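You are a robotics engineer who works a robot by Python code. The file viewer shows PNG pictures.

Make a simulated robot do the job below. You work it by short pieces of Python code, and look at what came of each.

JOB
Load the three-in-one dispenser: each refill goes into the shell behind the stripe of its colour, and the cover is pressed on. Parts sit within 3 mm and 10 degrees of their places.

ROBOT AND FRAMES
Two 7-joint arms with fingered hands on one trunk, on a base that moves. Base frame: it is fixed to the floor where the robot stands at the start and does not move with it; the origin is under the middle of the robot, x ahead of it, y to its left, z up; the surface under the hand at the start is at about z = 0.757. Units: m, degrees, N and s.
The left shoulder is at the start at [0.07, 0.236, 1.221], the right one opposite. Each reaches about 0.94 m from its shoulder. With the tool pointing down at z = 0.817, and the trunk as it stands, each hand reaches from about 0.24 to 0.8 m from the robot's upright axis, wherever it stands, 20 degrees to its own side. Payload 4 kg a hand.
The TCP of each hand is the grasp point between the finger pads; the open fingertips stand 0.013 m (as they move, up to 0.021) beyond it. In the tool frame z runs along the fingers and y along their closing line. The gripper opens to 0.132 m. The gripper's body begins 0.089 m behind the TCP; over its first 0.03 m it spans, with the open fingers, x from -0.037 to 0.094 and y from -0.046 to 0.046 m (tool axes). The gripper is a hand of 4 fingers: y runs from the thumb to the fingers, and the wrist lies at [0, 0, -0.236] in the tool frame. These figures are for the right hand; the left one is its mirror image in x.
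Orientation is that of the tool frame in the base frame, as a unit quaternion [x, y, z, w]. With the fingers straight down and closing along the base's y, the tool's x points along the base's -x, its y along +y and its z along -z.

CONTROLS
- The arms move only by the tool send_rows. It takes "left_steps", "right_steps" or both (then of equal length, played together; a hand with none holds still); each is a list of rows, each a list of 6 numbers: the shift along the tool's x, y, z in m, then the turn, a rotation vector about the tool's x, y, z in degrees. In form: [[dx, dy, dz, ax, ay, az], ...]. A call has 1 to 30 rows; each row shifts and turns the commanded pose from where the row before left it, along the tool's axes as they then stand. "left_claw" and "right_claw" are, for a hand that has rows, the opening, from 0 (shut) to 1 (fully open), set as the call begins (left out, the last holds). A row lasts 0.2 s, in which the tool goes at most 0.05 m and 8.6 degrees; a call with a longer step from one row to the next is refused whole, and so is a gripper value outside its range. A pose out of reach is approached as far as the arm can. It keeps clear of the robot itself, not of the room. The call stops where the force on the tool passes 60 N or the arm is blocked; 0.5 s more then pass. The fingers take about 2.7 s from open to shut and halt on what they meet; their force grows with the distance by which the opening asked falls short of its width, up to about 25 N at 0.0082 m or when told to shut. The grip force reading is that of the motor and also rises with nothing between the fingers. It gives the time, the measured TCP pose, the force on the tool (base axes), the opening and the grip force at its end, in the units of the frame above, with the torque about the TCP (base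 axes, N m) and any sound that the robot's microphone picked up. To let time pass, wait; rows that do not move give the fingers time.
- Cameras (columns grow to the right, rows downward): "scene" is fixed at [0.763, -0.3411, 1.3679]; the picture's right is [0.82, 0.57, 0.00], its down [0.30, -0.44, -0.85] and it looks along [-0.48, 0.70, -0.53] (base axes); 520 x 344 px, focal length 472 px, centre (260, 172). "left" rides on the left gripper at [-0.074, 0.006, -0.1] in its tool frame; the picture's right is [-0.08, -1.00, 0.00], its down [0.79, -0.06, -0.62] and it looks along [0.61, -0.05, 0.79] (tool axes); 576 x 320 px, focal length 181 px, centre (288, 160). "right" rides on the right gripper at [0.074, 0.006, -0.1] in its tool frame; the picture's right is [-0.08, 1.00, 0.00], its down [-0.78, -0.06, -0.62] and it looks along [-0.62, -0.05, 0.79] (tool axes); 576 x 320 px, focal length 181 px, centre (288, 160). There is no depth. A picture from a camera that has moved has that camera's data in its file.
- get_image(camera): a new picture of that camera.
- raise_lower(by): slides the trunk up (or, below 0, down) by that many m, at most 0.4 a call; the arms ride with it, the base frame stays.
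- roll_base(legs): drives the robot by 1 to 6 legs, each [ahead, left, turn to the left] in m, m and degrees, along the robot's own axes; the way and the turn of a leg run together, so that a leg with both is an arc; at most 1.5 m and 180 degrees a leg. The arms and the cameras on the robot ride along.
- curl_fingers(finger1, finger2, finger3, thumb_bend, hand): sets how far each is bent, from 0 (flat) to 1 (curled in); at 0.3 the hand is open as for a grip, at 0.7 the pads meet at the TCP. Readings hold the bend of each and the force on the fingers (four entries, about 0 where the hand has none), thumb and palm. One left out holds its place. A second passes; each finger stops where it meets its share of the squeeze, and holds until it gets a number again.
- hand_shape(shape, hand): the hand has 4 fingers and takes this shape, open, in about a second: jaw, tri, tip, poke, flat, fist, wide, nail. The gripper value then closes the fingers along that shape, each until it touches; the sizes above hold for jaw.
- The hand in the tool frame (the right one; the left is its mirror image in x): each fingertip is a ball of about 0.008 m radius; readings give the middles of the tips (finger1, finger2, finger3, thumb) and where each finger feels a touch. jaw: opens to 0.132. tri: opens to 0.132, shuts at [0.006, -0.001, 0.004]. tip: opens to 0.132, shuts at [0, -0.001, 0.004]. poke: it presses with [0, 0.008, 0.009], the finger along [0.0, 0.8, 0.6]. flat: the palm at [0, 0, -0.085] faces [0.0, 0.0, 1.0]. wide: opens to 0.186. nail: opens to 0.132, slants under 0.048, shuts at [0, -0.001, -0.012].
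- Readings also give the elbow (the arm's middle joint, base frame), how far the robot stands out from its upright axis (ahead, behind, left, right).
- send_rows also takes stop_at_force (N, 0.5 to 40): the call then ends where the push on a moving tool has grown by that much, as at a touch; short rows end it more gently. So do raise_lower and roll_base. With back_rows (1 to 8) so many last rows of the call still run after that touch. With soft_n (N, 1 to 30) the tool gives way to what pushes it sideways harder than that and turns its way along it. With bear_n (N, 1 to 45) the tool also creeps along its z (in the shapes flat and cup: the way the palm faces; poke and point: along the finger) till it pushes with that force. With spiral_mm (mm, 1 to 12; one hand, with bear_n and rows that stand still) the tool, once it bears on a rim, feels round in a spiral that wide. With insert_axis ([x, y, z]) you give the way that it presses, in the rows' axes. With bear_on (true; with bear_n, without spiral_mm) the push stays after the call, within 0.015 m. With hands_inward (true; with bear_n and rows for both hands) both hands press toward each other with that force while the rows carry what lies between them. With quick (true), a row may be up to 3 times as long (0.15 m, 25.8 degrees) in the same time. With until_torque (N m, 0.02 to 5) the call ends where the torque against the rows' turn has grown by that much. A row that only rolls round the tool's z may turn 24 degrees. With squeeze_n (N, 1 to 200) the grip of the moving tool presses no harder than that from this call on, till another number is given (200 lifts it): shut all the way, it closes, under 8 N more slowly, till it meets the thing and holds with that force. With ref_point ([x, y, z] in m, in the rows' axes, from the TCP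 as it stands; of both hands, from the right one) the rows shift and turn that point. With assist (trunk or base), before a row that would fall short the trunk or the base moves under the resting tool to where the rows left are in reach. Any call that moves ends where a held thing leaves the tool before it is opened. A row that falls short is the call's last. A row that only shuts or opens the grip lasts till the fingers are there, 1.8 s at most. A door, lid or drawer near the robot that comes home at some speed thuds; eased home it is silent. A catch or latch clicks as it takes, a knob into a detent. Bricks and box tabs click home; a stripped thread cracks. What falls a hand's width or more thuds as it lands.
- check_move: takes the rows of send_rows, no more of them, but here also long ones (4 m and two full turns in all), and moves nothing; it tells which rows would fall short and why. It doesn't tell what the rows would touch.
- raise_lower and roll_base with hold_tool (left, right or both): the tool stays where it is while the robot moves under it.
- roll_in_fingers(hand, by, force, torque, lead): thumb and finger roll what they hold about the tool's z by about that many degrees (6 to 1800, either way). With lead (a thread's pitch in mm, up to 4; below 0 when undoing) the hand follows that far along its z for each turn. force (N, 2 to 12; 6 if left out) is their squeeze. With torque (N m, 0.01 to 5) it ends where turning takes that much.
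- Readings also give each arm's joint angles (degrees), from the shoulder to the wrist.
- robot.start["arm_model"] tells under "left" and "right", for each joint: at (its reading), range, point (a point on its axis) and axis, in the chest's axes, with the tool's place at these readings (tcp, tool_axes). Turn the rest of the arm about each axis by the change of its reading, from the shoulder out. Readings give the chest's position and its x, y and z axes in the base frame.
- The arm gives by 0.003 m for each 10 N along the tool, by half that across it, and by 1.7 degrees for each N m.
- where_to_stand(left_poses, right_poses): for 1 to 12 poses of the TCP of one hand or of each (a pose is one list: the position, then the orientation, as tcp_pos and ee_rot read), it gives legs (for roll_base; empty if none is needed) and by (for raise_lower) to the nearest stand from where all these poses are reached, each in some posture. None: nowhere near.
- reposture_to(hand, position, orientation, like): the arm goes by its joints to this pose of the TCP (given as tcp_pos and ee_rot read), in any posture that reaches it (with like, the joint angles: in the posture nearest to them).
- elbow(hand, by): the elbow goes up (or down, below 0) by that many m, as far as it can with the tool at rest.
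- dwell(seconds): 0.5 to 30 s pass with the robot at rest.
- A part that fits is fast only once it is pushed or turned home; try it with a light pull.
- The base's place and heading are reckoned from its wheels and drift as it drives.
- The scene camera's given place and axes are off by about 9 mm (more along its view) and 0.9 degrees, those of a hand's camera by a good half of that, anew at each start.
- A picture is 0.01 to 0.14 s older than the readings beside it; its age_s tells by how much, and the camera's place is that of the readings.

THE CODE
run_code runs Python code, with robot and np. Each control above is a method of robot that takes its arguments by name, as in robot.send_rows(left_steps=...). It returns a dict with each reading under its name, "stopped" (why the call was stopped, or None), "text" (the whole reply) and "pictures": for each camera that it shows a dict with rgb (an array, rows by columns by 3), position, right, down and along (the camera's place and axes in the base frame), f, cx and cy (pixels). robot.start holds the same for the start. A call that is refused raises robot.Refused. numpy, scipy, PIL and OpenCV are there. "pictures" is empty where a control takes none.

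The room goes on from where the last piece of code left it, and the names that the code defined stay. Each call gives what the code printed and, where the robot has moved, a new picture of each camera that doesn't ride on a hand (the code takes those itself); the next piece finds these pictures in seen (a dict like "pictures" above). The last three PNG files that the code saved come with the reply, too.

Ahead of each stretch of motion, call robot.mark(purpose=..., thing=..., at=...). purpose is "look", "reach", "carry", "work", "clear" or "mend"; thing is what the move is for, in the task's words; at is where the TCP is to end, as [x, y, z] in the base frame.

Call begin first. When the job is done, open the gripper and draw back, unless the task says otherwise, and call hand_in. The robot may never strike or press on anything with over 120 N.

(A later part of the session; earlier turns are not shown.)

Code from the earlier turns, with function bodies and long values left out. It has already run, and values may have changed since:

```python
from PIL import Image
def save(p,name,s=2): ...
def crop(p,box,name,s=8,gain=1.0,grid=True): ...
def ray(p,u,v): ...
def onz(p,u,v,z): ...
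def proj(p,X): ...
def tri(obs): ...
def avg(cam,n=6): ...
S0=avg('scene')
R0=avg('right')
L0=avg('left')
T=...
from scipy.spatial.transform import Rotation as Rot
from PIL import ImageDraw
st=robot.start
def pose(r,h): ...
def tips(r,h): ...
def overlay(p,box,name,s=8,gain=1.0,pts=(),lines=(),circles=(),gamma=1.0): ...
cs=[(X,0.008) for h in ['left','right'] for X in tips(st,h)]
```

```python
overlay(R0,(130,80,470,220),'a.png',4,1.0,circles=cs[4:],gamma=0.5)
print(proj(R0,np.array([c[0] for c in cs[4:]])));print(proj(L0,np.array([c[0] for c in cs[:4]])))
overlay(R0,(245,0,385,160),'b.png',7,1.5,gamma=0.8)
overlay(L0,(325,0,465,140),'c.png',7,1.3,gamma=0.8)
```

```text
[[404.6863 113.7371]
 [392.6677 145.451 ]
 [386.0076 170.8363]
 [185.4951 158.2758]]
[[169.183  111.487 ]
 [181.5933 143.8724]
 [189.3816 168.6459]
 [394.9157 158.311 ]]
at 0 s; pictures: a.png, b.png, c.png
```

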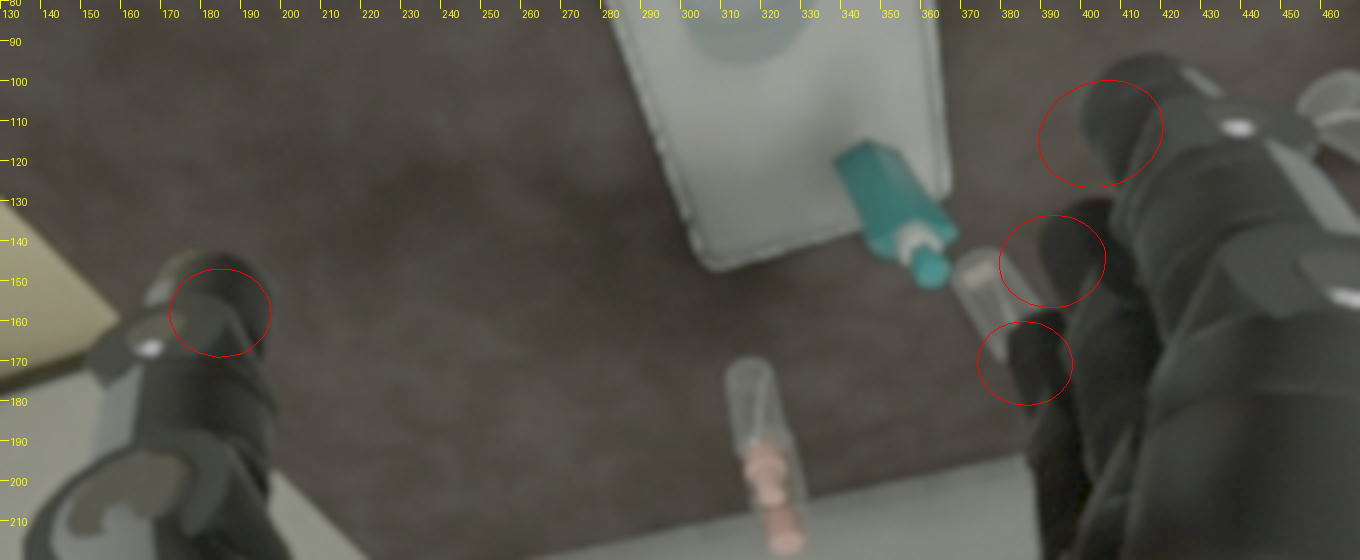

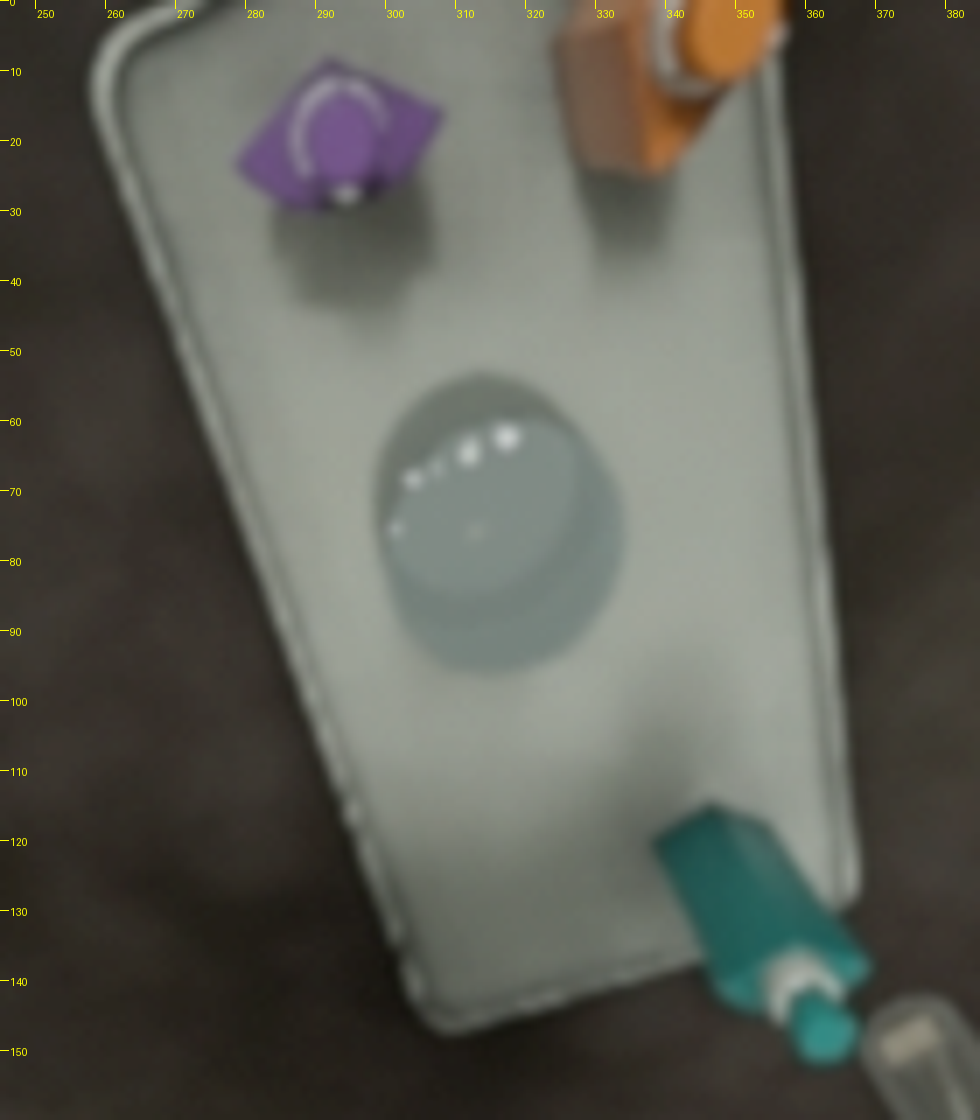

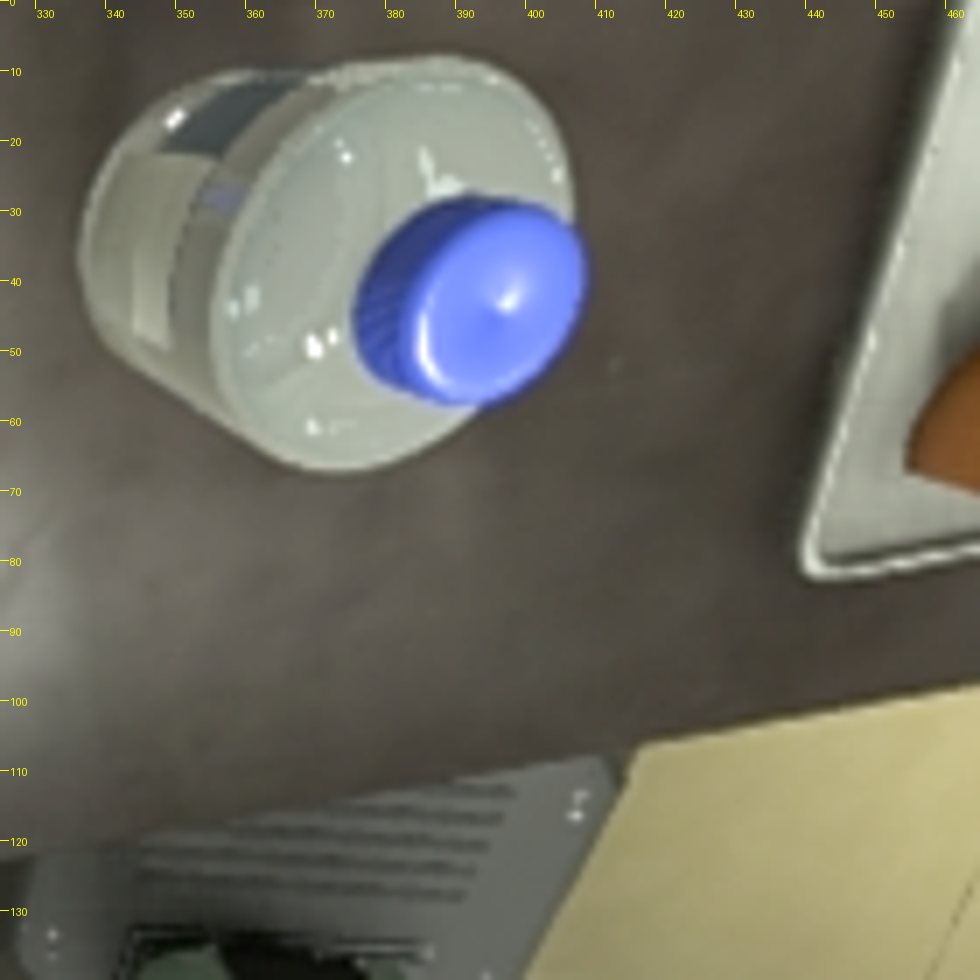

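```python
from scipy.optimize import least_squares
S0['cam']='scene';R0['cam']='right';L0['cam']='left'
CAL={c:np.zeros(6) for c in ['scene','left','right']}
def fix(p,cal=None):
    c=(CAL if cal is None else cal)[p['cam']]
    M=np.stack([p['right'],p['down'],p['along']],1)
    U,_,Vt=np.linalg.svd(M); M=U@Vt
    q=dict(p); q['position']=p['position']+M@c[:3]; M2=M@Rot.from_rotvec(c[3:6]).as_matrix()
    q['right'],q['down'],q['along']=M2.T; return q
tl,tr=tips(st,'left'),tips(st,'right')
known=[(S0,tr[0],276.2,155.5,.7),(S0,tr[1],290.2,160.6,.7),(S0,tr[2],305.1,165.7,.7),(S0,tr[3],220,214.5,1.5),
(S0,tl[2],339.8,57,.7),(S0,tl[1],350,59.3,.7),(S0,tl[0],360.4,61.4,.7),(S0,tl[3],313.5,80.5,1.2),
(L0,tl[0],177,107.5,1.5),(L0,tl[1],188,141,1.5),(L0,tl[2],196.3,166.5,1.5),(L0,tl[3],401.5,153,2),
(R0,tr[0],415,107,1.5),(R0,tr[1],403,141,1.5),(R0,tr[2],393.5,167.5,1.5),(R0,tr[3],185,154,2)]
T['bluecap']=[(S0,325.5,160),(L0,396,43.5)]
T['purple']=[(S0,226.3,257.8),(R0,293.8,20.0)]
T['o_c1']=[(S0,254.3,253.2),(R0,338.5,25.3),(L0,522,53)]
T['o_c2']=[(S0,238.8,241.8),(L0,494.8,80.3)]
T['o_b1']=[(S0,254.3,293.6),(R0,328.5,24)]
T['p_c1']=[(S0,220.2,281.3),(R0,278.4,23.5)]
T['p_c2']=[(S0,234.3,265),(R0,308.5,16),(L0,537.5,65)]
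T['t_b1']=[(S0,360.8,330.5),(R0,338,120.2)]
T['t_ba']=[(S0,358.2,319.5),(R0,346.5,114.7)]
T['tcorner']=[(S0,272.5,169.7),(L0,272.5,130)]
zprior={'tcorner':(0.757,0.003),'covbot':(0.759,0.003),'o_b1':(0.759,0.003),'t_b1':(0.759,0.003),'t_ba':(0.759,0.003),'pumpbot':(0.757,0.004),'pinkbot':(0.757,0.004)}
names=list(T)
def BA():
    x0=np.concatenate([np.zeros(18)]+[tri(T[k])[0] for k in names])
    def res(x):
        cal={c:x[6*i:6*i+6] for i,c in enumerate(['scene','left','right'])}
        F={id(p):fix(p,cal) for p in (S0,L0,R0)}
        r=[cal['scene'][:3]/[.006,.006,.009],cal['scene'][3:]/np.radians(.6),cal['left'][:3]/.004,cal['left'][3:]/np.radians(.4),cal['right'][:3]/.004,cal['right'][3:]/np.radians(.4)]
        for p,X,u,v,s in known: r.append((proj(F[id(p)],X)-[u,v])/s)
        for i,k in enumerate(names):
            X=x[18+3*i:21+3*i]
            for p,u,v in T[k]: r.append((proj(F[id(p)],X)-[u,v])/0.7)
            if k in zprior: r.append([(X[2]-zprior[k][0])/zprior[k][1]])
        return np.concatenate(r)
    s=least_squares(res,x0,loss='soft_l1',x_scale=0.01); return s
s=BA()
for i,c in enumerate(['scene','left','right']): CAL[c]=s.x[6*i:6*i+6]; print(c,CAL[c][:3]*1000,np.degrees(CAL[c][3:]))
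for i,k in enumerate(names):
    X=s.x[18+3*i:21+3*i]; print(k,X,[np.round(proj(fix(p),X)-[u,v],1) for p,u,v in T[k]])
for p,X,u,v,_ in known: print(p['cam'],np.round(proj(fix(p),X)-[u,v],1),end='; ')
```

```text
scene [ 3.8021 -2.2482  2.0904] [ 0.2708 -0.3137 -0.3665]
left [-4.3342  1.9493  0.2164] [-0.3304 -0.1832  0.3309]
right [-2.6675  2.3044  5.632 ] [-0.1406  0.0327  0.1401]
purple [0.4136 0.0756 0.8819] [array([-0.,  0.]), array([0., 0.])]
orange [0.4043 0.1381 0.8821] [array([-0.2,  0.1]), array([0.1, 0.3]), array([-0. ,  0.3])]
teal [0.6035 0.1875 0.8814] [array([-0.2,  0.2]), array([0.2, 0.2])]
covtop [0.4946 0.1118 0.8231] [array([-0.1,  0. ]), array([0.1, 0.1])]
covbot [0.4941 0.1121 0.7579] [array([-0.3, -0. ]), array([0.2, 0.3])]
shelltop [0.5997 0.5358 0.8317] [array([ 0.1, -0.2]), array([-0.1, -0.1])]
pumptop [0.5935 0.4418 0.8675] [array([-0.,  0.]), array([0., 0.])]
pumpbot [0.5931 0.4448 0.7552] [array([-0.5,  0.4]), array([0.4, 0.8])]
pinkbot [0.6958 0.2733 0.7584] [array([ 0.2, -0.1]), array([-0.2, -0.4])]
bluecap [0.4266 0.3595 0.922 ] [array([0.2, 0.1]), array([0. , 0.1])]
o_c1 [0.4239 0.134  0.8537] [array([0.1, 0.2]), array([0.1, 0. ]), array([0.1, 0.2])]
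o_c2 [0.3851 0.1433 0.8526] [array([0., 0.]), array([0., 0.])]
o_b1 [0.4239 0.1367 0.7601] [array([1.2, 0. ]), array([-0.4, -0.5])]
p_c1 [0.4159 0.0561 0.8502] [array([-0.,  0.]), array([0., 0.])]
p_c2 [0.4114 0.0952 0.8518] [array([-0.7, -0.3]), array([-0. ,  0.1]), array([-0.1, -0.5])]
t_b1 [0.606  0.1699 0.7596] [array([0.1, 0. ]), array([-0.1, -0.1])]
t_ba [0.5934 0.1877 0.7599] [array([ 0.2, -0. ]), array([-0.1, -0.3])]
tcorner [0.2141 0.5034 0.7544] [array([ 0.2, -0.3]), array([0.2, 0.1])]
scene [0.1 0.2]; scene [0.2 0.4]; scene [ 0.1 -0.6]; scene [ 0.8 -0.8]; scene [0.1 0.1]; scene [-0.5  0. ]; scene [-0.2 -0.2]; scene [ 0.1 -0.5]; left [-0.5  0.3]; left [ 0.3 -0.5]; left [-0.6 -0.9]; left [0.5 0.9]; right [ 0.3 -0.5]; right [-1.6 -0.4]; right [ 0.2 -0. ]; right [-0.4  0.7];
at 0 s; pictures: none, as the robot has not moved
```

```python
def Rz(a):
    a=np.radians(a); return np.array([[np.cos(a),-np.sin(a),0],[np.sin(a),np.cos(a),0],[0,0,1]])
def circ(c,r,z,a0=0,a1=360,n=48):
    t=np.radians(np.linspace(a0,a1,n)); return np.stack([c[0]+r*np.cos(t),c[1]+r*np.sin(t),z+0*t],1)
G=dict(ap=0.0115,cx=0.0,cy=0.0198,arc=0.0118,hb=0.093,ht=0.123,rh=0.0067)
def sector(G,n=12):
    # outline in refill frame (origin head axis, x outward)
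    s=G['arc']-G['cx']; R=(s*s+G['cy']**2)/(2*s); c=G['arc']-R; a=np.arcsin(min(1,G['cy']/R))
    t=np.linspace(-a,a,n); return np.vstack([[[-G['ap'],0]],np.stack([c+R*np.cos(t),R*np.sin(t)],1),[[-G['ap'],0]]])
def refill_lines(o,R,G=G):
    S=sector(G); L=[]
    for z in (0,G['hb']): L.append(np.c_[S,np.full(len(S),z)])
    for i in (0,1,-2): L.append(np.array([[*S[i],0],[*S[i],G['hb']]]))
    L.append(circ((0,0),G['rh'],G['ht']))
    return [o+l@R.T for l in L]
def shell_lines(c,yaw,z0=0.757,h=0.075,ro=0.029,rn=0.027):
    L=[circ(c,ro,z0),circ(c,ro,z0+h-0.008),circ(c,rn,z0+h)]
    for k in range(3):
        a=np.radians(yaw+60+120*k); L.append(np.array([[c[0],c[1],z0+h-0.005],[c[0]+rn*np.cos(a),c[1]+rn*np.sin(a),z0+h-0.005]]))
        for d in (-33,33):
            a=np.radians(yaw+120*k+d); L.append(np.array([[c[0]+ro*np.cos(a),c[1]+ro*np.sin(a),z] for z in (z0,z0+h-.008)]))
    return L
RF={'purple':[0.4136,0.0756,6.6],'orange':[0.4043,0.1381,77],'teal':[0.6037,0.1878,2]}
L=sum([refill_lines(np.array([v[0],v[1],0.759]),Rz(v[2])) for v in RF.values()],[])
L+=[circ((.4944,.112),.0285,.759),circ((.4944,.112),.0285,.8235)]
overlay(fix(S0),(205,220,395,344),'a.png',7,1.3,lines=L)
Ls=shell_lines((0.5997,0.5358),-55)
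a=overlay(fix(S0),(405,170,465,235),None,10,1.3,lines=Ls); b=overlay(fix(R0),(480,80,570,145),None,10,1.8,lines=Ls)
im=Image.new('RGB',(a.width+b.width,a.height)); im.paste(a,(0,0)); im.paste(b,(a.width,0)); im.save('b.png')
overlay(fix(R0),(265,0,385,160),'c.png',7,1.8,lines=L)

def Rtool(psi): return Rz(psi)@np.diag([-1.,1,-1])
def rows_between(p0,R0_,wps):
    rows=[]
    for p,R in wps:
        rows.append([*(R0_.T@(np.array(p)-p0)),*np.degrees(Rot.from_matrix(R0_.T@R).as_rotvec())]); p0,R0_=np.array(p),R
    return [[float(x) for x in r] for r in rows]
p0,Rl=pose(st,'left')
def test(seq):
    r=robot.check_move(left_steps=rows_between(p0,Rl,[(p,Rtool(a)) for p,a in seq])); print(r['text'][:900]); print()
sh=lambda z:(0.6,0.536,z)
test([((.6037,.188,1.0),2),((.6037,.188,.876),2),((.6037,.188,1.02),2),((.6,.36,1.02),90),(sh(1.02),185),(sh(.876),185),(sh(1.0),185),((.404,.138,1.0),77),((.404,.138,.876),77),((.404,.138,1.02),77),(sh(1.02),-55),(sh(.876),-55)])
test([((.404,.138,1.0),77),((.404,.138,.876),77),((.404,.138,1.02),77),(sh(1.02),-55),(sh(.876),-55),(sh(1.0),-55),((.414,.076,1.0),7),((.414,.076,.876),7),((.414,.076,1.02),7),(sh(1.02),65),(sh(.876),65)])
```

```text
left hand would fall short: row 1, 2, 3, 4, 9, 10, 11, 12 (row 1: joint 1, 2, 5 at its end (1 is at the shoulder); short by 0.041 m and 0.0 degrees; another posture of the arm reaches the last pose; with assist the robot looks for a place from which the rows are in reach)
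left fingertips at the last pose, as now bent (base frame): [[0.672, 0.559, 0.872], [0.659, 0.578, 0.872], [0.646, 0.596, 0.872], [0.536, 0.492, 0.873]]

left hand would fall short: row 2, 3, 4, 5, 6, 7, 8, 9, 10, 11 (row 2: joint 1, 2 at its end (1 is at the shoulder); short by 0.042 m and 0.0 degrees; another posture of the arm reaches the last pose; with assist the robot looks for a place from which the rows are in reach)
left fingertips at the last pose, as now bent (base frame): [[0.541, 0.588, 0.872], [0.531, 0.567, 0.872], [0.522, 0.546, 0.872], [0.667, 0.503, 0.873]]
at 0 s; pictures: scene, a.png, b.png, c.png
```

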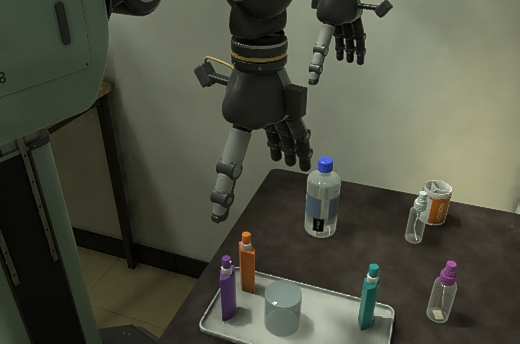

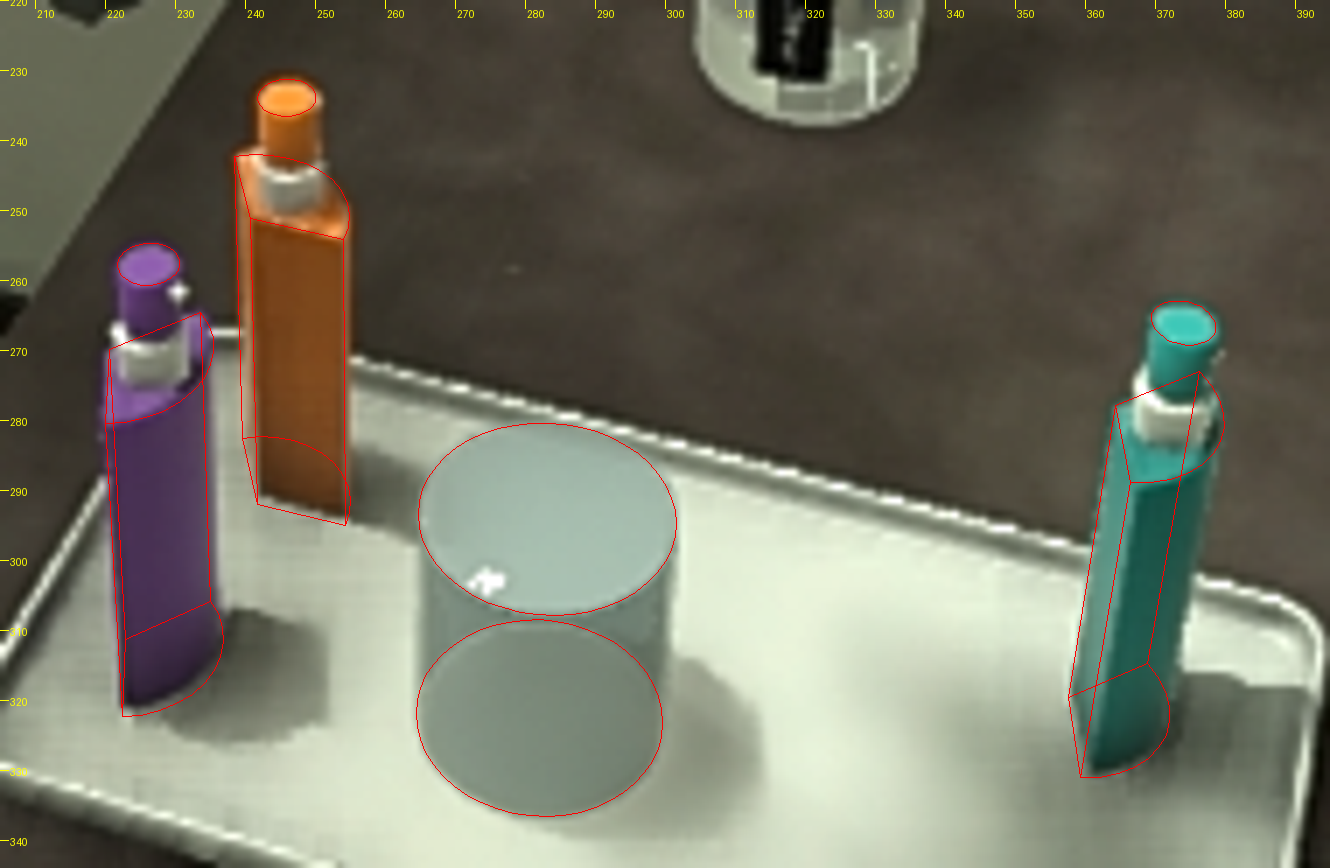

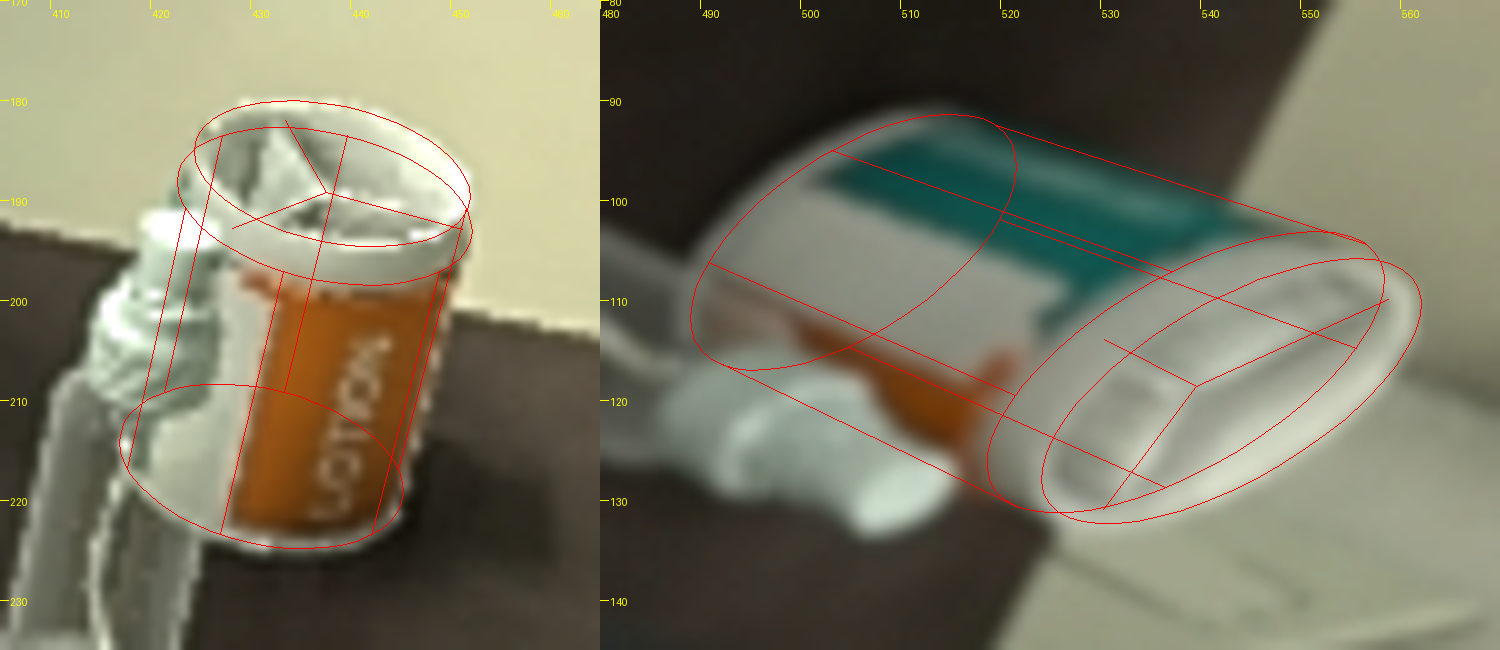

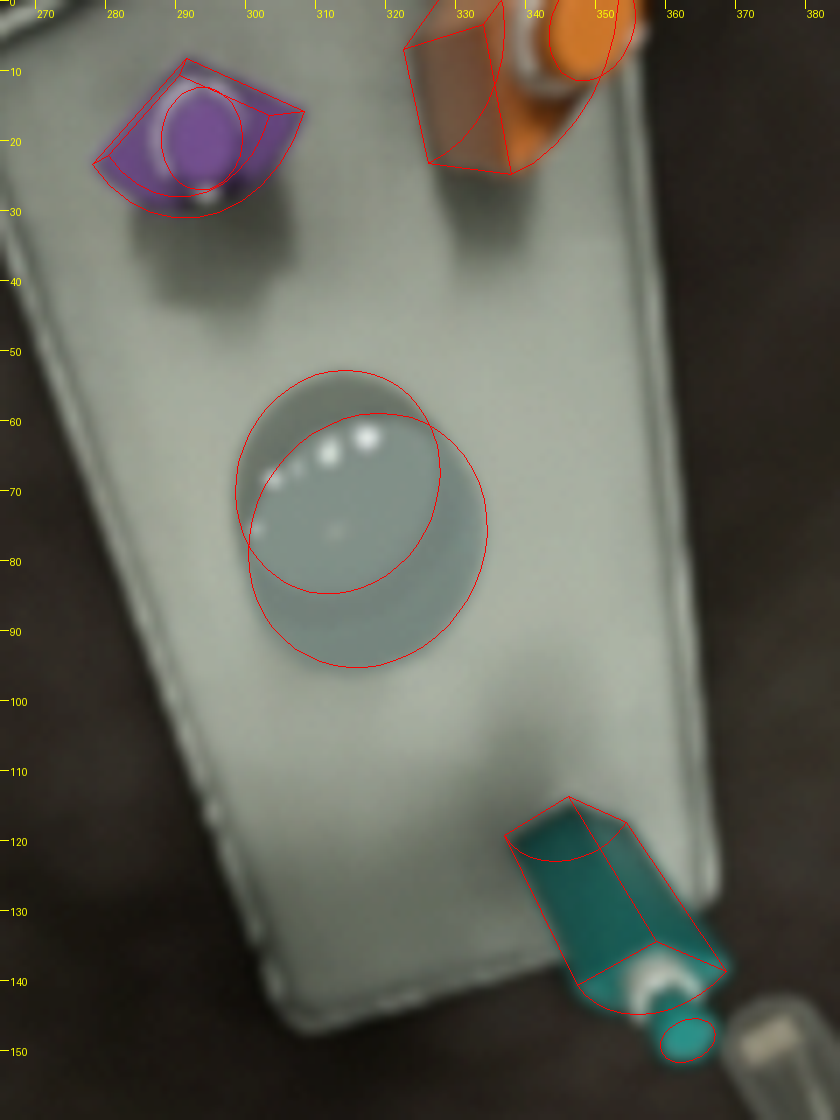

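```python
AM=st['arm_model']
def FK(q,h='left',chest=np.array(st['chest position']),CA=np.array(st['chest axes'])):
    m=AM[h]; R=np.eye(3); t=np.zeros(3); pts=[];axs=[]
    for i in range(7):
        a=np.array(m['axis'][i]); a=a/np.linalg.norm(a); P=np.array(m['point'][i])
        pts.append(R@P+t); axs.append(R@a)
        Ri=Rot.from_rotvec(a*np.radians(q[i]-m['at'][i])).as_matrix()
        t=R@(P-Ri@P)+t; R=R@Ri
    C=CA.T
    return chest+C@(R@np.array(m['tcp'])+t), C@R@np.array(m['tool_axes']).T, chest+np.array(pts)@C.T, np.array(axs)@C.T
print(FK(st['left_joint angles'])[:2])
RNG=np.array(AM['left']['range'])
def IK(p,R,q0,h='left',it=150,center=0.0,dz=0):
    q=np.array(q0,float); mid=RNG.mean(1); half=(RNG[:,1]-RNG[:,0])/2
    for k in range(it):
        pp,RR,pts,axs=FK(q,h); e=np.r_[np.array(p)-[0,0,dz]-pp,0.3*Rot.from_matrix(R@RR.T).as_rotvec()]
        J=np.vstack([np.cross(axs,pp-pts).T,0.3*axs.T])
        Jp=J.T@np.linalg.inv(J@J.T+1e-4*np.eye(6)); dq=Jp@e
        if center:
            x=(q-mid)/half; dq+=(np.eye(7)-np.linalg.pinv(J)@J)@(-center*x**7)*(k<it-15)
        dq=np.degrees(dq); dq*=min(1,10/np.abs(dq).max()); q=np.clip(q+dq,RNG[:,0],RNG[:,1])
        if not center and np.linalg.norm(e)<1e-4: break
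    return q,np.linalg.norm(e)
rng=np.random.default_rng(0)
for name,p,a in [('teal',(.6037,.188,.876),2),('purple',(.414,.076,.876),7),('purpleH',(.414,.076,1.02),7),('shell',(.6,.536,.876),65),('shellH',(.6,.536,1.02),65)]:
    sols=[]
    for i in range(14):
        q,e=IK(p,Rtool(a),rng.uniform(RNG[:,0],RNG[:,1])*0.7+0.3*RNG.mean(1),center=0.3,it=120)
        if e<1e-3 and not any(np.abs(q-s_).max()<12 for s_ in sols): sols.append(q)
    print(name)
    for q in sols: print('  ',np.round(q),'margin',np.round(np.minimum(q-RNG[:,0],RNG[:,1]-q).min()),'elbow',FK(q)[2][3])
```

```text
(array([0.3662, 0.4694, 1.0621]), array([[-1.    , -0.0013, -0.0006],
       [-0.0013,  1.    ,  0.0009],
       [ 0.0006,  0.0009, -1.    ]]))
teal
   [ 103.   25. -119.   80.  -69.   15. -123.] margin 15.0 elbow [0.3916 0.3586 1.2784]
purple
   [ 106.   21. -115.  119.  -66.    4.  -77.] margin 18.0 elbow [0.3946 0.3351 1.3022]
purpleH
   [ 128.   23. -112.  122.  -66.   26.  -75.] margin 18.0 elbow [0.3381 0.3449 1.4166]
shell
   [ 99.  12. 120.  53.  69.  26.  -3.] margin 15.0 elbow [0.4025 0.3344 1.2598]
   [-64. 142.  13.  64. -38.  42. -82.] margin 2.0 elbow [0.3345 0.4433 1.3151]
   [  41.   23.   16.   68.   15. -114.  115.] margin 1.0 elbow [0.2998 0.3768 1.0002]
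   [  99.   47. -120.   50.  -75.   20. -111.] margin 9.0 elbow [0.3248 0.4732 1.2439]
shellH
   [118.  13. 126.  58.  68.  45.  -6.] margin 16.0 elbow [0.3717 0.3398 1.3627]
   [-51. 144.  15.  62. -58.  50. -96.] margin 3.0 elbow [0.3116 0.4328 1.3783]
   [ 118.   42. -137.   49.  -84.   33. -114.] margin 0.0 elbow [0.3208 0.4524 1.331 ]
at 0 s; pictures: none, as the robot has not moved
```

```python
q0=np.array(st['left_joint angles'])
qt,e=IK((.6037,.188,1.03),Rtool(2),[110,25,-119,80,-69,25,-123],center=0.3); print(np.round(qt),e)
for s_ in np.linspace(0,1,11):
    p,R,pts,_=FK(q0+(qt-q0)*s_); print(round(s_,1),p,'z',R[:,2],'elbow',pts[3])
seq=[((.6037,.188,.876),2),((.6037,.188,1.01),2),((.586,.535,1.01),185),((.586,.535,.876),185),((.404,.138,1.0),250),((.404,.138,.876),250),((.608,.525,1.0),118),((.608,.525,.876),118),((.414,.076,.876),7),((.414,.076,1.0),7),((.605,.548,1.0),65),((.605,.548,.876),65),((.494,.112,.8),130),((.6,.536,.98),185),((.6,.536,.86),185)]
for dz in (0,0.05,0.1):
    q=qt.copy(); print('dz',dz)
    for p,a in seq:
        qq=q.copy(); qq[6]=np.clip(a-(175 if p[1]>.4 else 100),-160,160)
        q,e=IK(p,Rtool(a),qq,center=0.3,dz=dz,it=100); print('  ',p,a,np.round(q),round(e,4))
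pr,Rr=pose(st,'right')
print(robot.check_move(right_steps=rows_between(pr,Rr,[((0.40,-0.27,1.05),Rtool(0))]))['text'])
print(robot.check_move(right_steps=rows_between(pr,Rr,[((0.42,-0.25,1.05),Rtool(-30))]))['text'])
```

```text
[ 123.   22. -126.   82.  -72.   33. -122.] 4.813679490446884e-17
0.0 [0.3662 0.4694 1.0621] z [-0.0006  0.0009 -1.    ] elbow [0.087  0.4626 1.4863]
0.1 [0.3646 0.4899 1.0407] z [ 0.1069 -0.178  -0.9782] elbow [0.0441 0.5155 1.4288]
0.2 [0.3741 0.4823 1.0039] z [ 0.1792 -0.3539 -0.918 ] elbow [0.0288 0.5544 1.3581]
0.3 [0.3975 0.4468 0.9655] z [ 0.1999 -0.5126 -0.8351] elbow [0.0438 0.5776 1.2873]
0.4 [0.4296 0.3894 0.937 ] z [ 0.162  -0.6364 -0.7542] elbow [0.0862 0.5843 1.2293]
0.5 [0.4622 0.321  0.9229] z [ 0.0743 -0.7071 -0.7033] elbow [0.1477 0.5749 1.194 ]
0.6 [0.4895 0.2544 0.9217] z [-0.037  -0.7091 -0.7042] elbow [0.2172 0.5503 1.1873]
0.7 [0.5118 0.202  0.9294] z [-0.1327 -0.6335 -0.7623] elbow [0.2824 0.5124 1.2096]
0.8 [0.5348 0.1724 0.945 ] z [-0.1722 -0.4808 -0.8598] elbow [0.3322 0.4634 1.2564]
0.9 [0.5651 0.1689 0.9746] z [-0.1282 -0.2624 -0.9564] elbow [0.3585 0.406  1.3194]
1.0 [0.6037 0.188  1.03  ] z [ 0. -0. -1.] elbow [0.3575 0.3427 1.388 ]
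dz 0
   (0.6037, 0.188, 0.876) 2 [ 103.   25. -119.   80.  -69.   15. -123.] 0.0
   (0.6037, 0.188, 1.01) 2 [ 121.   23. -125.   83.  -71.   31. -122.] 0.0
   (0.586, 0.535, 1.01) 185 [ 120.   46. -134.   56.  -83.   29.    9.] 0.0
   (0.586, 0.535, 0.876) 185 [  99.   51. -119.   56.  -75.   17.   11.] 0.0
   (0.404, 0.138, 1.0) 250 [ 125.   34. -112.  129.  -71.   21.  163.] 0.0
   (0.404, 0.138, 0.876) 250 [ 104.   33. -113.  125.  -71.    1.  160.] 0.0
   (0.608, 0.525, 1.0) 118 [ 115.   42. -134.   50.  -82.   31.  -59.] 0.0
   (0.608, 0.525, 0.876) 118 [  98.   46. -119.   49.  -75.   20.  -58.] 0.0
   (0.414, 0.076, 0.876) 7 [ 106.   21. -115.  119.  -66.    4.  -77.] 0.0
   (0.414, 0.076, 1.0) 7 [ 125.   23. -113.  123.  -66.   23.  -75.] 0.0
   (0.605, 0.548, 1.0) 65 [ 114.   41. -136.   44.  -83.   33. -117.] 0.0
   (0.605, 0.548, 0.876) 65 [  97.   45. -121.   44.  -75.   22. -115.] 0.0
   (0.494, 0.112, 0.8) 130 [  93.   24. -114.  100.  -67.   -1.   24.] 0.0
   (0.6, 0.536, 0.98) 185 [ 113.   45. -131.   51.  -82.   28.    7.] 0.0
   (0.6, 0.536, 0.86) 185 [  96.   47. -117.   49.  -75.   18.    8.] 0.0
dz 0.05
   (0.6037, 0.188, 0.876) 2 [  96.   25. -117.   77.  -67.   10. -125.] 0.0
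   (0.6037, 0.188, 1.01) 2 [ 114.   24. -123.   83.  -70.   24. -121.] 0.0
   (0.586, 0.535, 1.01) 185 [ 113.   49. -128.   58.  -80.   23.   10.] 0.0
   (0.586, 0.535, 0.876) 185 [  91.   50. -113.   52.  -72.   14.    9.] 0.0
   (0.404, 0.138, 1.0) 250 [ 117.   34. -113.  129.  -71.   13.  163.] 0.0
   (0.404, 0.138, 0.876) 250 [  95.   33. -113.  122.  -71.   -7.  157.] 0.0
   (0.608, 0.525, 1.0) 118 [ 109.   45. -128.   51.  -80.   25.  -58.] 0.0
   (0.608, 0.525, 0.876) 118 [  90.   45. -114.   44.  -73.   17.  -60.] 0.0
   (0.414, 0.076, 0.876) 7 [  98.   21. -116.  116.  -66.   -3.  -81.] 0.0
   (0.414, 0.076, 1.0) 7 [ 118.   22. -114.  122.  -66.   15.  -75.] 0.0
   (0.605, 0.548, 1.0) 65 [ 108.   44. -129.   46.  -80.   28. -115.] 0.0
   (0.605, 0.548, 0.876) 65 [  90.   44. -117.   39.  -72.   20. -116.] 0.0
   (0.494, 0.112, 0.8) 130 [  84.   24. -111.   94.  -67.   -7.   20.] 0.0
   (0.6, 0.536, 0.98) 185 [ 107.   47. -125.   52.  -79.   23.    9.] 0.0
   (0.6, 0.536, 0.86) 185 [  87.   46. -112.   43.  -72.   16.    6.] 0.0
dz 0.1
   (0.6037, 0.188, 0.876) 2 [  89.   24. -115.   72.  -66.    6. -128.] 0.0
   (0.6037, 0.188, 1.01) 2 [ 107.   25. -120.   82.  -69.   19. -122.] 0.0
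   (0.586, 0.535, 1.01) 185 [ 105.   51. -122.   57.  -77.   19.   11.] 0.0
   (0.586, 0.535, 0.876) 185 [  82.   48. -108.   46.  -69.   12.    6.] 0.0
   (0.404, 0.138, 1.0) 250 [ 108.   33. -113.  127.  -71.    4.  161.] 0.0
   (0.404, 0.138, 0.876) 250 [  86.   33. -111.  116.  -71.  -13.  152.] 0.0
   (0.608, 0.525, 1.0) 118 [ 102.   46. -122.   50.  -77.   21.  -57.] 0.0
   (0.608, 0.525, 0.876) 118 [  82.   41. -109.   37.  -70.   16.  -63.] 0.0
   (0.414, 0.076, 0.876) 7 [  89.   21. -115.  111.  -67.   -9.  -85.] 0.0
   (0.414, 0.076, 1.0) 7 [ 110.   21. -115.  121.  -66.    8.  -76.] 0.0
   (0.605, 0.548, 1.0) 65 [ 101.   45. -124.   45.  -77.   24. -115.] 0.0
   (0.605, 0.548, 0.876) 65 [  82.   40. -115.   31.  -68.   22. -118.] 0.0
   (0.494, 0.112, 0.8) 130 [  76.   23. -108.   87.  -66.  -12.   14.] 0.0
   (0.6, 0.536, 0.98) 185 [  99.   47. -120.   50.  -76.   19.    8.] 0.0
   (0.6, 0.536, 0.86) 185 [  79.   42. -108.   34.  -69.   15.    2.] 0.0
every row is in reach
right fingertips at the last pose, as now bent (base frame): [[0.376, -0.196, 1.045], [0.399, -0.196, 1.045], [0.422, -0.196, 1.045], [0.399, -0.345, 1.046]]
every row is in reach
right fingertips at the last pose, as now bent (base frame): [[0.436, -0.175, 1.045], [0.456, -0.186, 1.045], [0.476, -0.198, 1.045], [0.382, -0.315, 1.046]]
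at 0 s; pictures: scene
```

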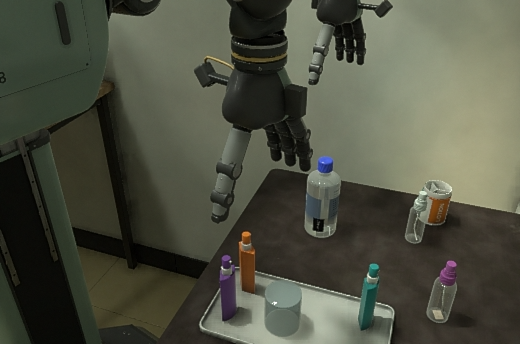

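```python
from scipy.spatial.transform import Slerp
last=st
def upd(r):
    global last; last=r; return r
def psi_of(R): return np.degrees(np.arctan2(-R[1,0],-R[0,0]))
def show(r,h='left'):
    p,R=pose(r,h); print('t',r['time_s'],'stopped',r['stopped'],'| tcp',p,'psi %.1f'%psi_of(R),'z',R[:,2],'| F',r[h+'_force'],'T',r[h+'_wrist_torque'],'| w',r[h+'_gripper_width'],'gf',r[h+'_finger_force'],'q',r[h+'_joint angles'])
def path(p0,R0_,wps,vmax=0.042,wmax=8.3,blend=0.03,acc=0.4):
    """smooth path through waypoints (pos, R); corners rounded, ends eased; gives list of poses"""
    P=[np.array(p0,float)]+[np.array(w[0],float) for w in wps]; Rs=[R0_]+[w[1] for w in wps]
    # cost length in rows
    L=[max(np.linalg.norm(P[i+1]-P[i])/vmax,np.degrees(Rot.from_matrix(Rs[i].T@Rs[i+1]).magnitude())/wmax,1e-3) for i in range(len(wps))]
    s=np.r_[0,np.cumsum(L)]; N=max(400,int(s[-1]*40)); t=np.linspace(0,s[-1],N)
    D=np.stack([np.interp(t,s,[p[k] for p in P]) for k in range(3)],1)
    sl=Slerp(s,Rot.from_matrix(Rs))
    w=int(blend/vmax/(t[1]-t[0]))
    if w>1 and len(wps)>1:
        w=min(w,N//2-1); E=np.vstack([2*D[0]-D[w:0:-1],D,2*D[-1]-D[-2:-w-2:-1]]); k=np.ones(2*w+1)/(2*w+1)
        D=np.stack([np.convolve(E[:,j],k,'valid') for j in range(3)],1)
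    n=1
    while True:
        v=np.minimum(1,np.minimum(acc*(np.arange(n)+1),acc*(n-np.arange(n))))
        if v.sum()>=s[-1]: break
        n+=1
    ts=np.minimum(np.cumsum(v)/v.sum()*s[-1],s[-1])
    return [(np.array([np.interp(x,t,D[:,k]) for k in range(3)]),sl(x).as_matrix()) for x in ts]
def go(wps,h='left',claw=None,start=None,dry=False,vmax=0.042,wmax=8.3,blend=0.03,acc=0.4,**kw):
    p0,R0_=start or pose(last,h)
    wps=[(w[0],Rtool(w[1]) if np.isscalar(w[1]) else w[1]) for w in wps]
    ps=path(p0,R0_,wps,vmax,wmax,blend,acc); rows=rows_between(p0,R0_,ps)
    if dry:
        print(len(rows),'rows;',robot.check_move(**{h+'_steps':rows if len(rows)<=30 else rows_between(p0,R0_,ps[1::2]+ps[-1:])})['text'][:400]); return ps
    for i in range(0,len(rows),30):
        a={h+'_steps':rows[i:i+30],**kw}
        if claw is not None: a[h+'_claw']=claw
        r=upd(robot.send_rows(**a))
        if r['stopped']: break
    show(r,h); return r
robot.mark(purpose='clear',thing='right hand, away from over the refills',at=[0.40,-0.27,1.05])
r=go([((0.40,-0.27,1.05),0)],h='right')
R1=avg('right');R1['cam']='right'
robot.mark(purpose='reach',thing='teal refill',at=[0.604,0.188,0.877])
r=upd(robot.raise_lower(by=0.08)); show(r)
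r=upd(robot.hand_shape(shape='tip',hand='left')); print(r['text'])
L1=avg('left');L1['cam']='left'; save(L1,'a.png')
```

```text
t 3.1 stopped None | tcp [ 0.3983 -0.2713  1.0492] psi -0.0 z [-0.002 -0.002 -1.   ] | F [-0.1, 0.1, -0.1] T [0.02, 0.03, -0.02] | w 0.1319 gf 0.0 q [142.7, 53.9, -124.5, 131.3, -79.0, 28.3, 70.9]
t 4.7 stopped None | tcp [0.37   0.4707 1.1388] psi 0.1 z [-0.002 -0.004 -1.   ] | F [0.6, -0.5, -0.3] T [0.02, -0.02, 0.03] | w 0.132 gf 0.1 q [2.7, 140.5, -14.7, 122.4, -50.7, 36.1, -142.5]
time_s: 5.6
left_tcp_pos: [0.3694, 0.4708, 1.1384]
left_ee_rot: [-0.001, 1.0, -0.002, -0.001]
left_force: [1.1, 0.7, 0.3]
left_wrist_torque: [-0.03, 0.01, -0.03]
left_gripper_width: 0.1321
left_finger_force: 0.1
left_shape: tip
left_bend: [0.02, 0.3, 0.02, 0.26]
left_finger forces: [0.0, 0.0, 0.1, 0.0, 0.0, 0.1]
left_fingertips: [[-0.0229, 0.101, -0.0109], [0.0003, 0.0736, 0.0052], [0.0234, 0.1009, -0.0104], [0.0001, -0.0761, 0.0041]]
left_joint angles: [2.7, 140.5, -14.7, 122.4, -50.7, 36.1, -142.5]
left_elbow: [0.0891, 0.4618, 1.5658]
right_tcp_pos: [0.3988, -0.27, 1.1298]
right_ee_rot: [0.0, 1.0, 0.0, -0.001]
right_force: [0.3, -0.7, -0.4]
right_wrist_torque: [0.02, -0.01, -0.02]
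right_gripper_width: 0.1319
right_finger_force: 0.0
right_shape: jaw
right_bend: [0.3, 0.3, 0.3, 0.3]
right_finger forces: [0.1, 0.0, 0.0, 0.0, 0.0, 0.0]
right_fingertips: [[0.0229, 0.0743, 0.0056], [-0.0005, 0.0735, 0.0057], [-0.0232, 0.0742, 0.0046], [0.0004, -0.0743, 0.0049]]
right_joint angles: [143.0, 53.8, -125.1, 131.3, -78.5, 28.3, 71.0]
right_elbow: [0.2196, -0.4984, 1.4671]
trunk travel left (down, up): [-0.78, 0.16]
robot x, y, heading: [-0.0006, 0.0026, 0.1]
stands out: [0.47, 0.288, 0.583, 0.578]
chest position: [0.0026, 0.0022, 1.2997]
chest axes: [[1.0, 0.0, -0.0022], [0.0, 1.0, -0.0003], [0.0022, 0.0003, 1.0]]
at 6 s; pictures: scene, a.png
```

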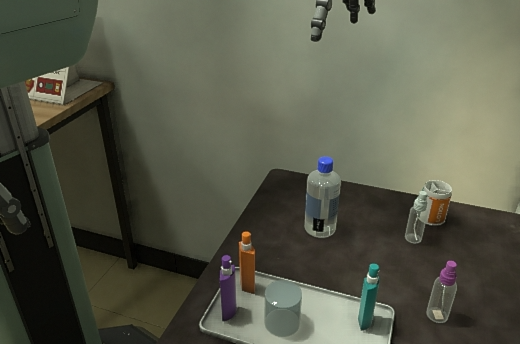

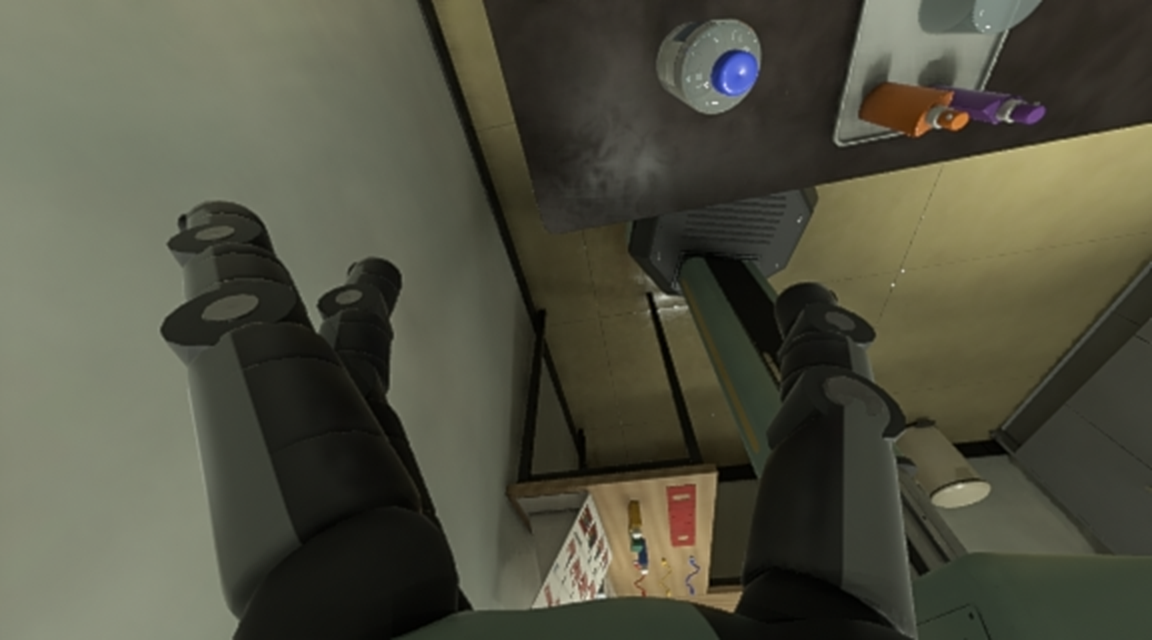

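```python
def quat(psi): return [float(x) for x in Rot.from_matrix(Rtool(psi)).as_quat()]
def snap(cam='left',n=5):
    p=avg(cam,n); p['cam']=cam
    if cam!='scene': p['tool']=pose(last,cam); p['tips']=np.array(last[cam+'_fingertips'])
    return p
L1['tool']=pose(last,'left'); L0['tool']=pose(st,'left')
qt,e=IK((.6037,.188,1.07),Rtool(2),[110,25,-119,80,-69,25,-123],center=0.3,dz=0.08); print(np.round(qt))
robot.mark(purpose='reach',thing='teal refill',at=[0.604,0.188,0.877])
try:
    r=upd(robot.reposture_to(hand='left',position=[.6037,.188,1.07],orientation=quat(2),like=[float(x) for x in qt])); show(r); print(r['text'][:300])
    L2=snap(); save(L2,'a.png')
except robot.Refused as ex: print('refused',ex)
```

```text
[ 118.   23. -124.   83.  -71.   28. -121.]
t 11.2 stopped None | tcp [0.6035 0.1874 1.0688] psi 1.9 z [-0.004   0.0019 -1.    ] | F [-0.4, 0.2, 0.1] T [0.01, 0.0, 0.03] | w 0.1321 gf 0.1 q [118.5, 24.1, -123.5, 84.2, -71.8, 27.7, -121.2]
time_s: 11.2
left_tcp_pos: [0.6035, 0.1874, 1.0688]
left_ee_rot: [-0.017, 1.0, 0.001, -0.002]
left_force: [-0.4, 0.2, 0.1]
left_wrist_torque: [0.01, 0.0, 0.03]
left_gripper_width: 0.1321
left_finger_force: 0.1
left_shape: tip
left_bend: [0.01, 0.3, 0.01, 0.3]
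left_finger forces: [0.0, 0.1, 0.0, 0.0,
at 11 s; pictures: scene, a.png
```

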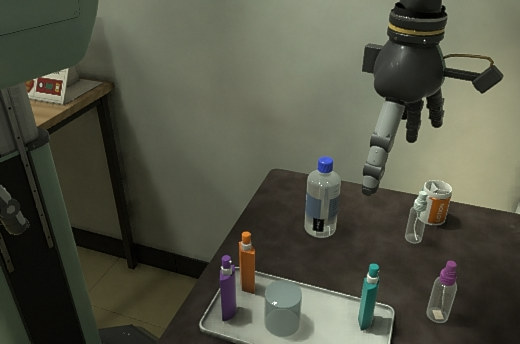

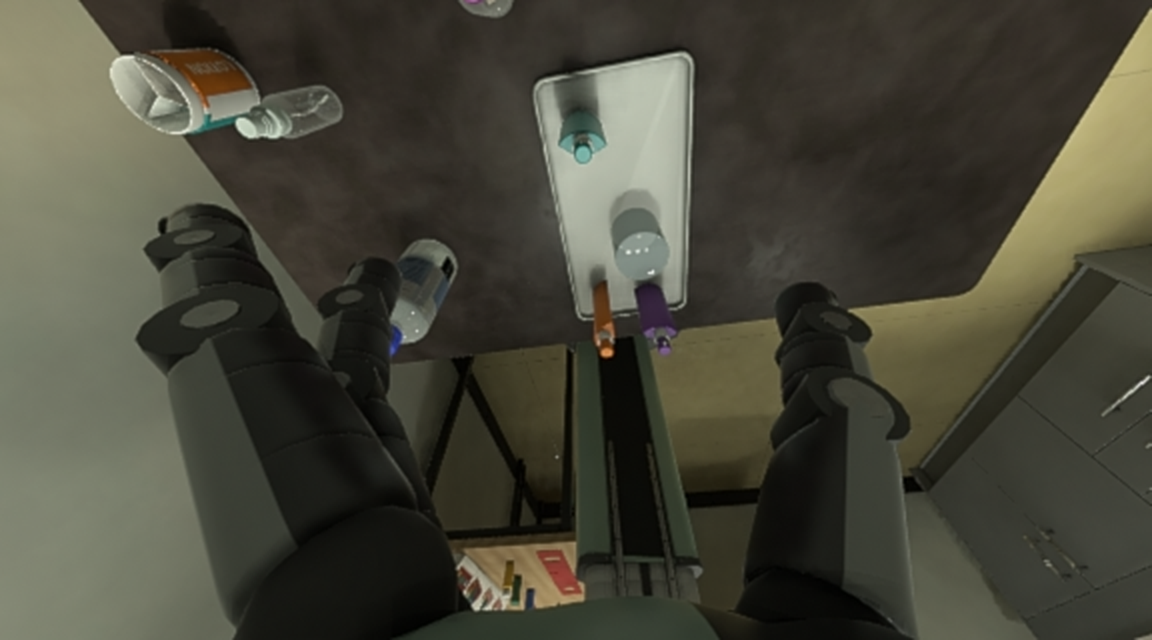

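```python
S2=snap('scene')
L=sum([refill_lines(np.array([v[0],v[1],0.759]),Rz(v[2])) for v in RF.values()],[])
L+=[circ((.4944,.112),.0285,.759),circ((.4944,.112),.0285,.8235)]
overlay(fix(L2),(260,35,355,185),'a.png',7,1.2,lines=L)
a=overlay(fix(L2),(45,15,180,80),None,10,1.2,lines=Ls);b=overlay(fix(L2),(45,15,180,80),None,10,1.2)
def stack(ims,name,horiz=False):
    if horiz:
        im=Image.new('RGB',(sum(i.width for i in ims),max(i.height for i in ims))); x=0
        for i in ims: im.paste(i,(x,0)); x+=i.width
    else:
        im=Image.new('RGB',(max(i.width for i in ims),sum(i.height for i in ims))); y=0
        for i in ims: im.paste(i,(0,y)); y+=i.height
    im.save(name)
stack([a,b],'b.png')
overlay(fix(S2),(350,110,460,205),'c.png',8,1.0,circles=[(X,.008) for X in tips(last,'left')],gamma=0.6)
```

```text
at 11 s; pictures: a.png, b.png, c.png
```

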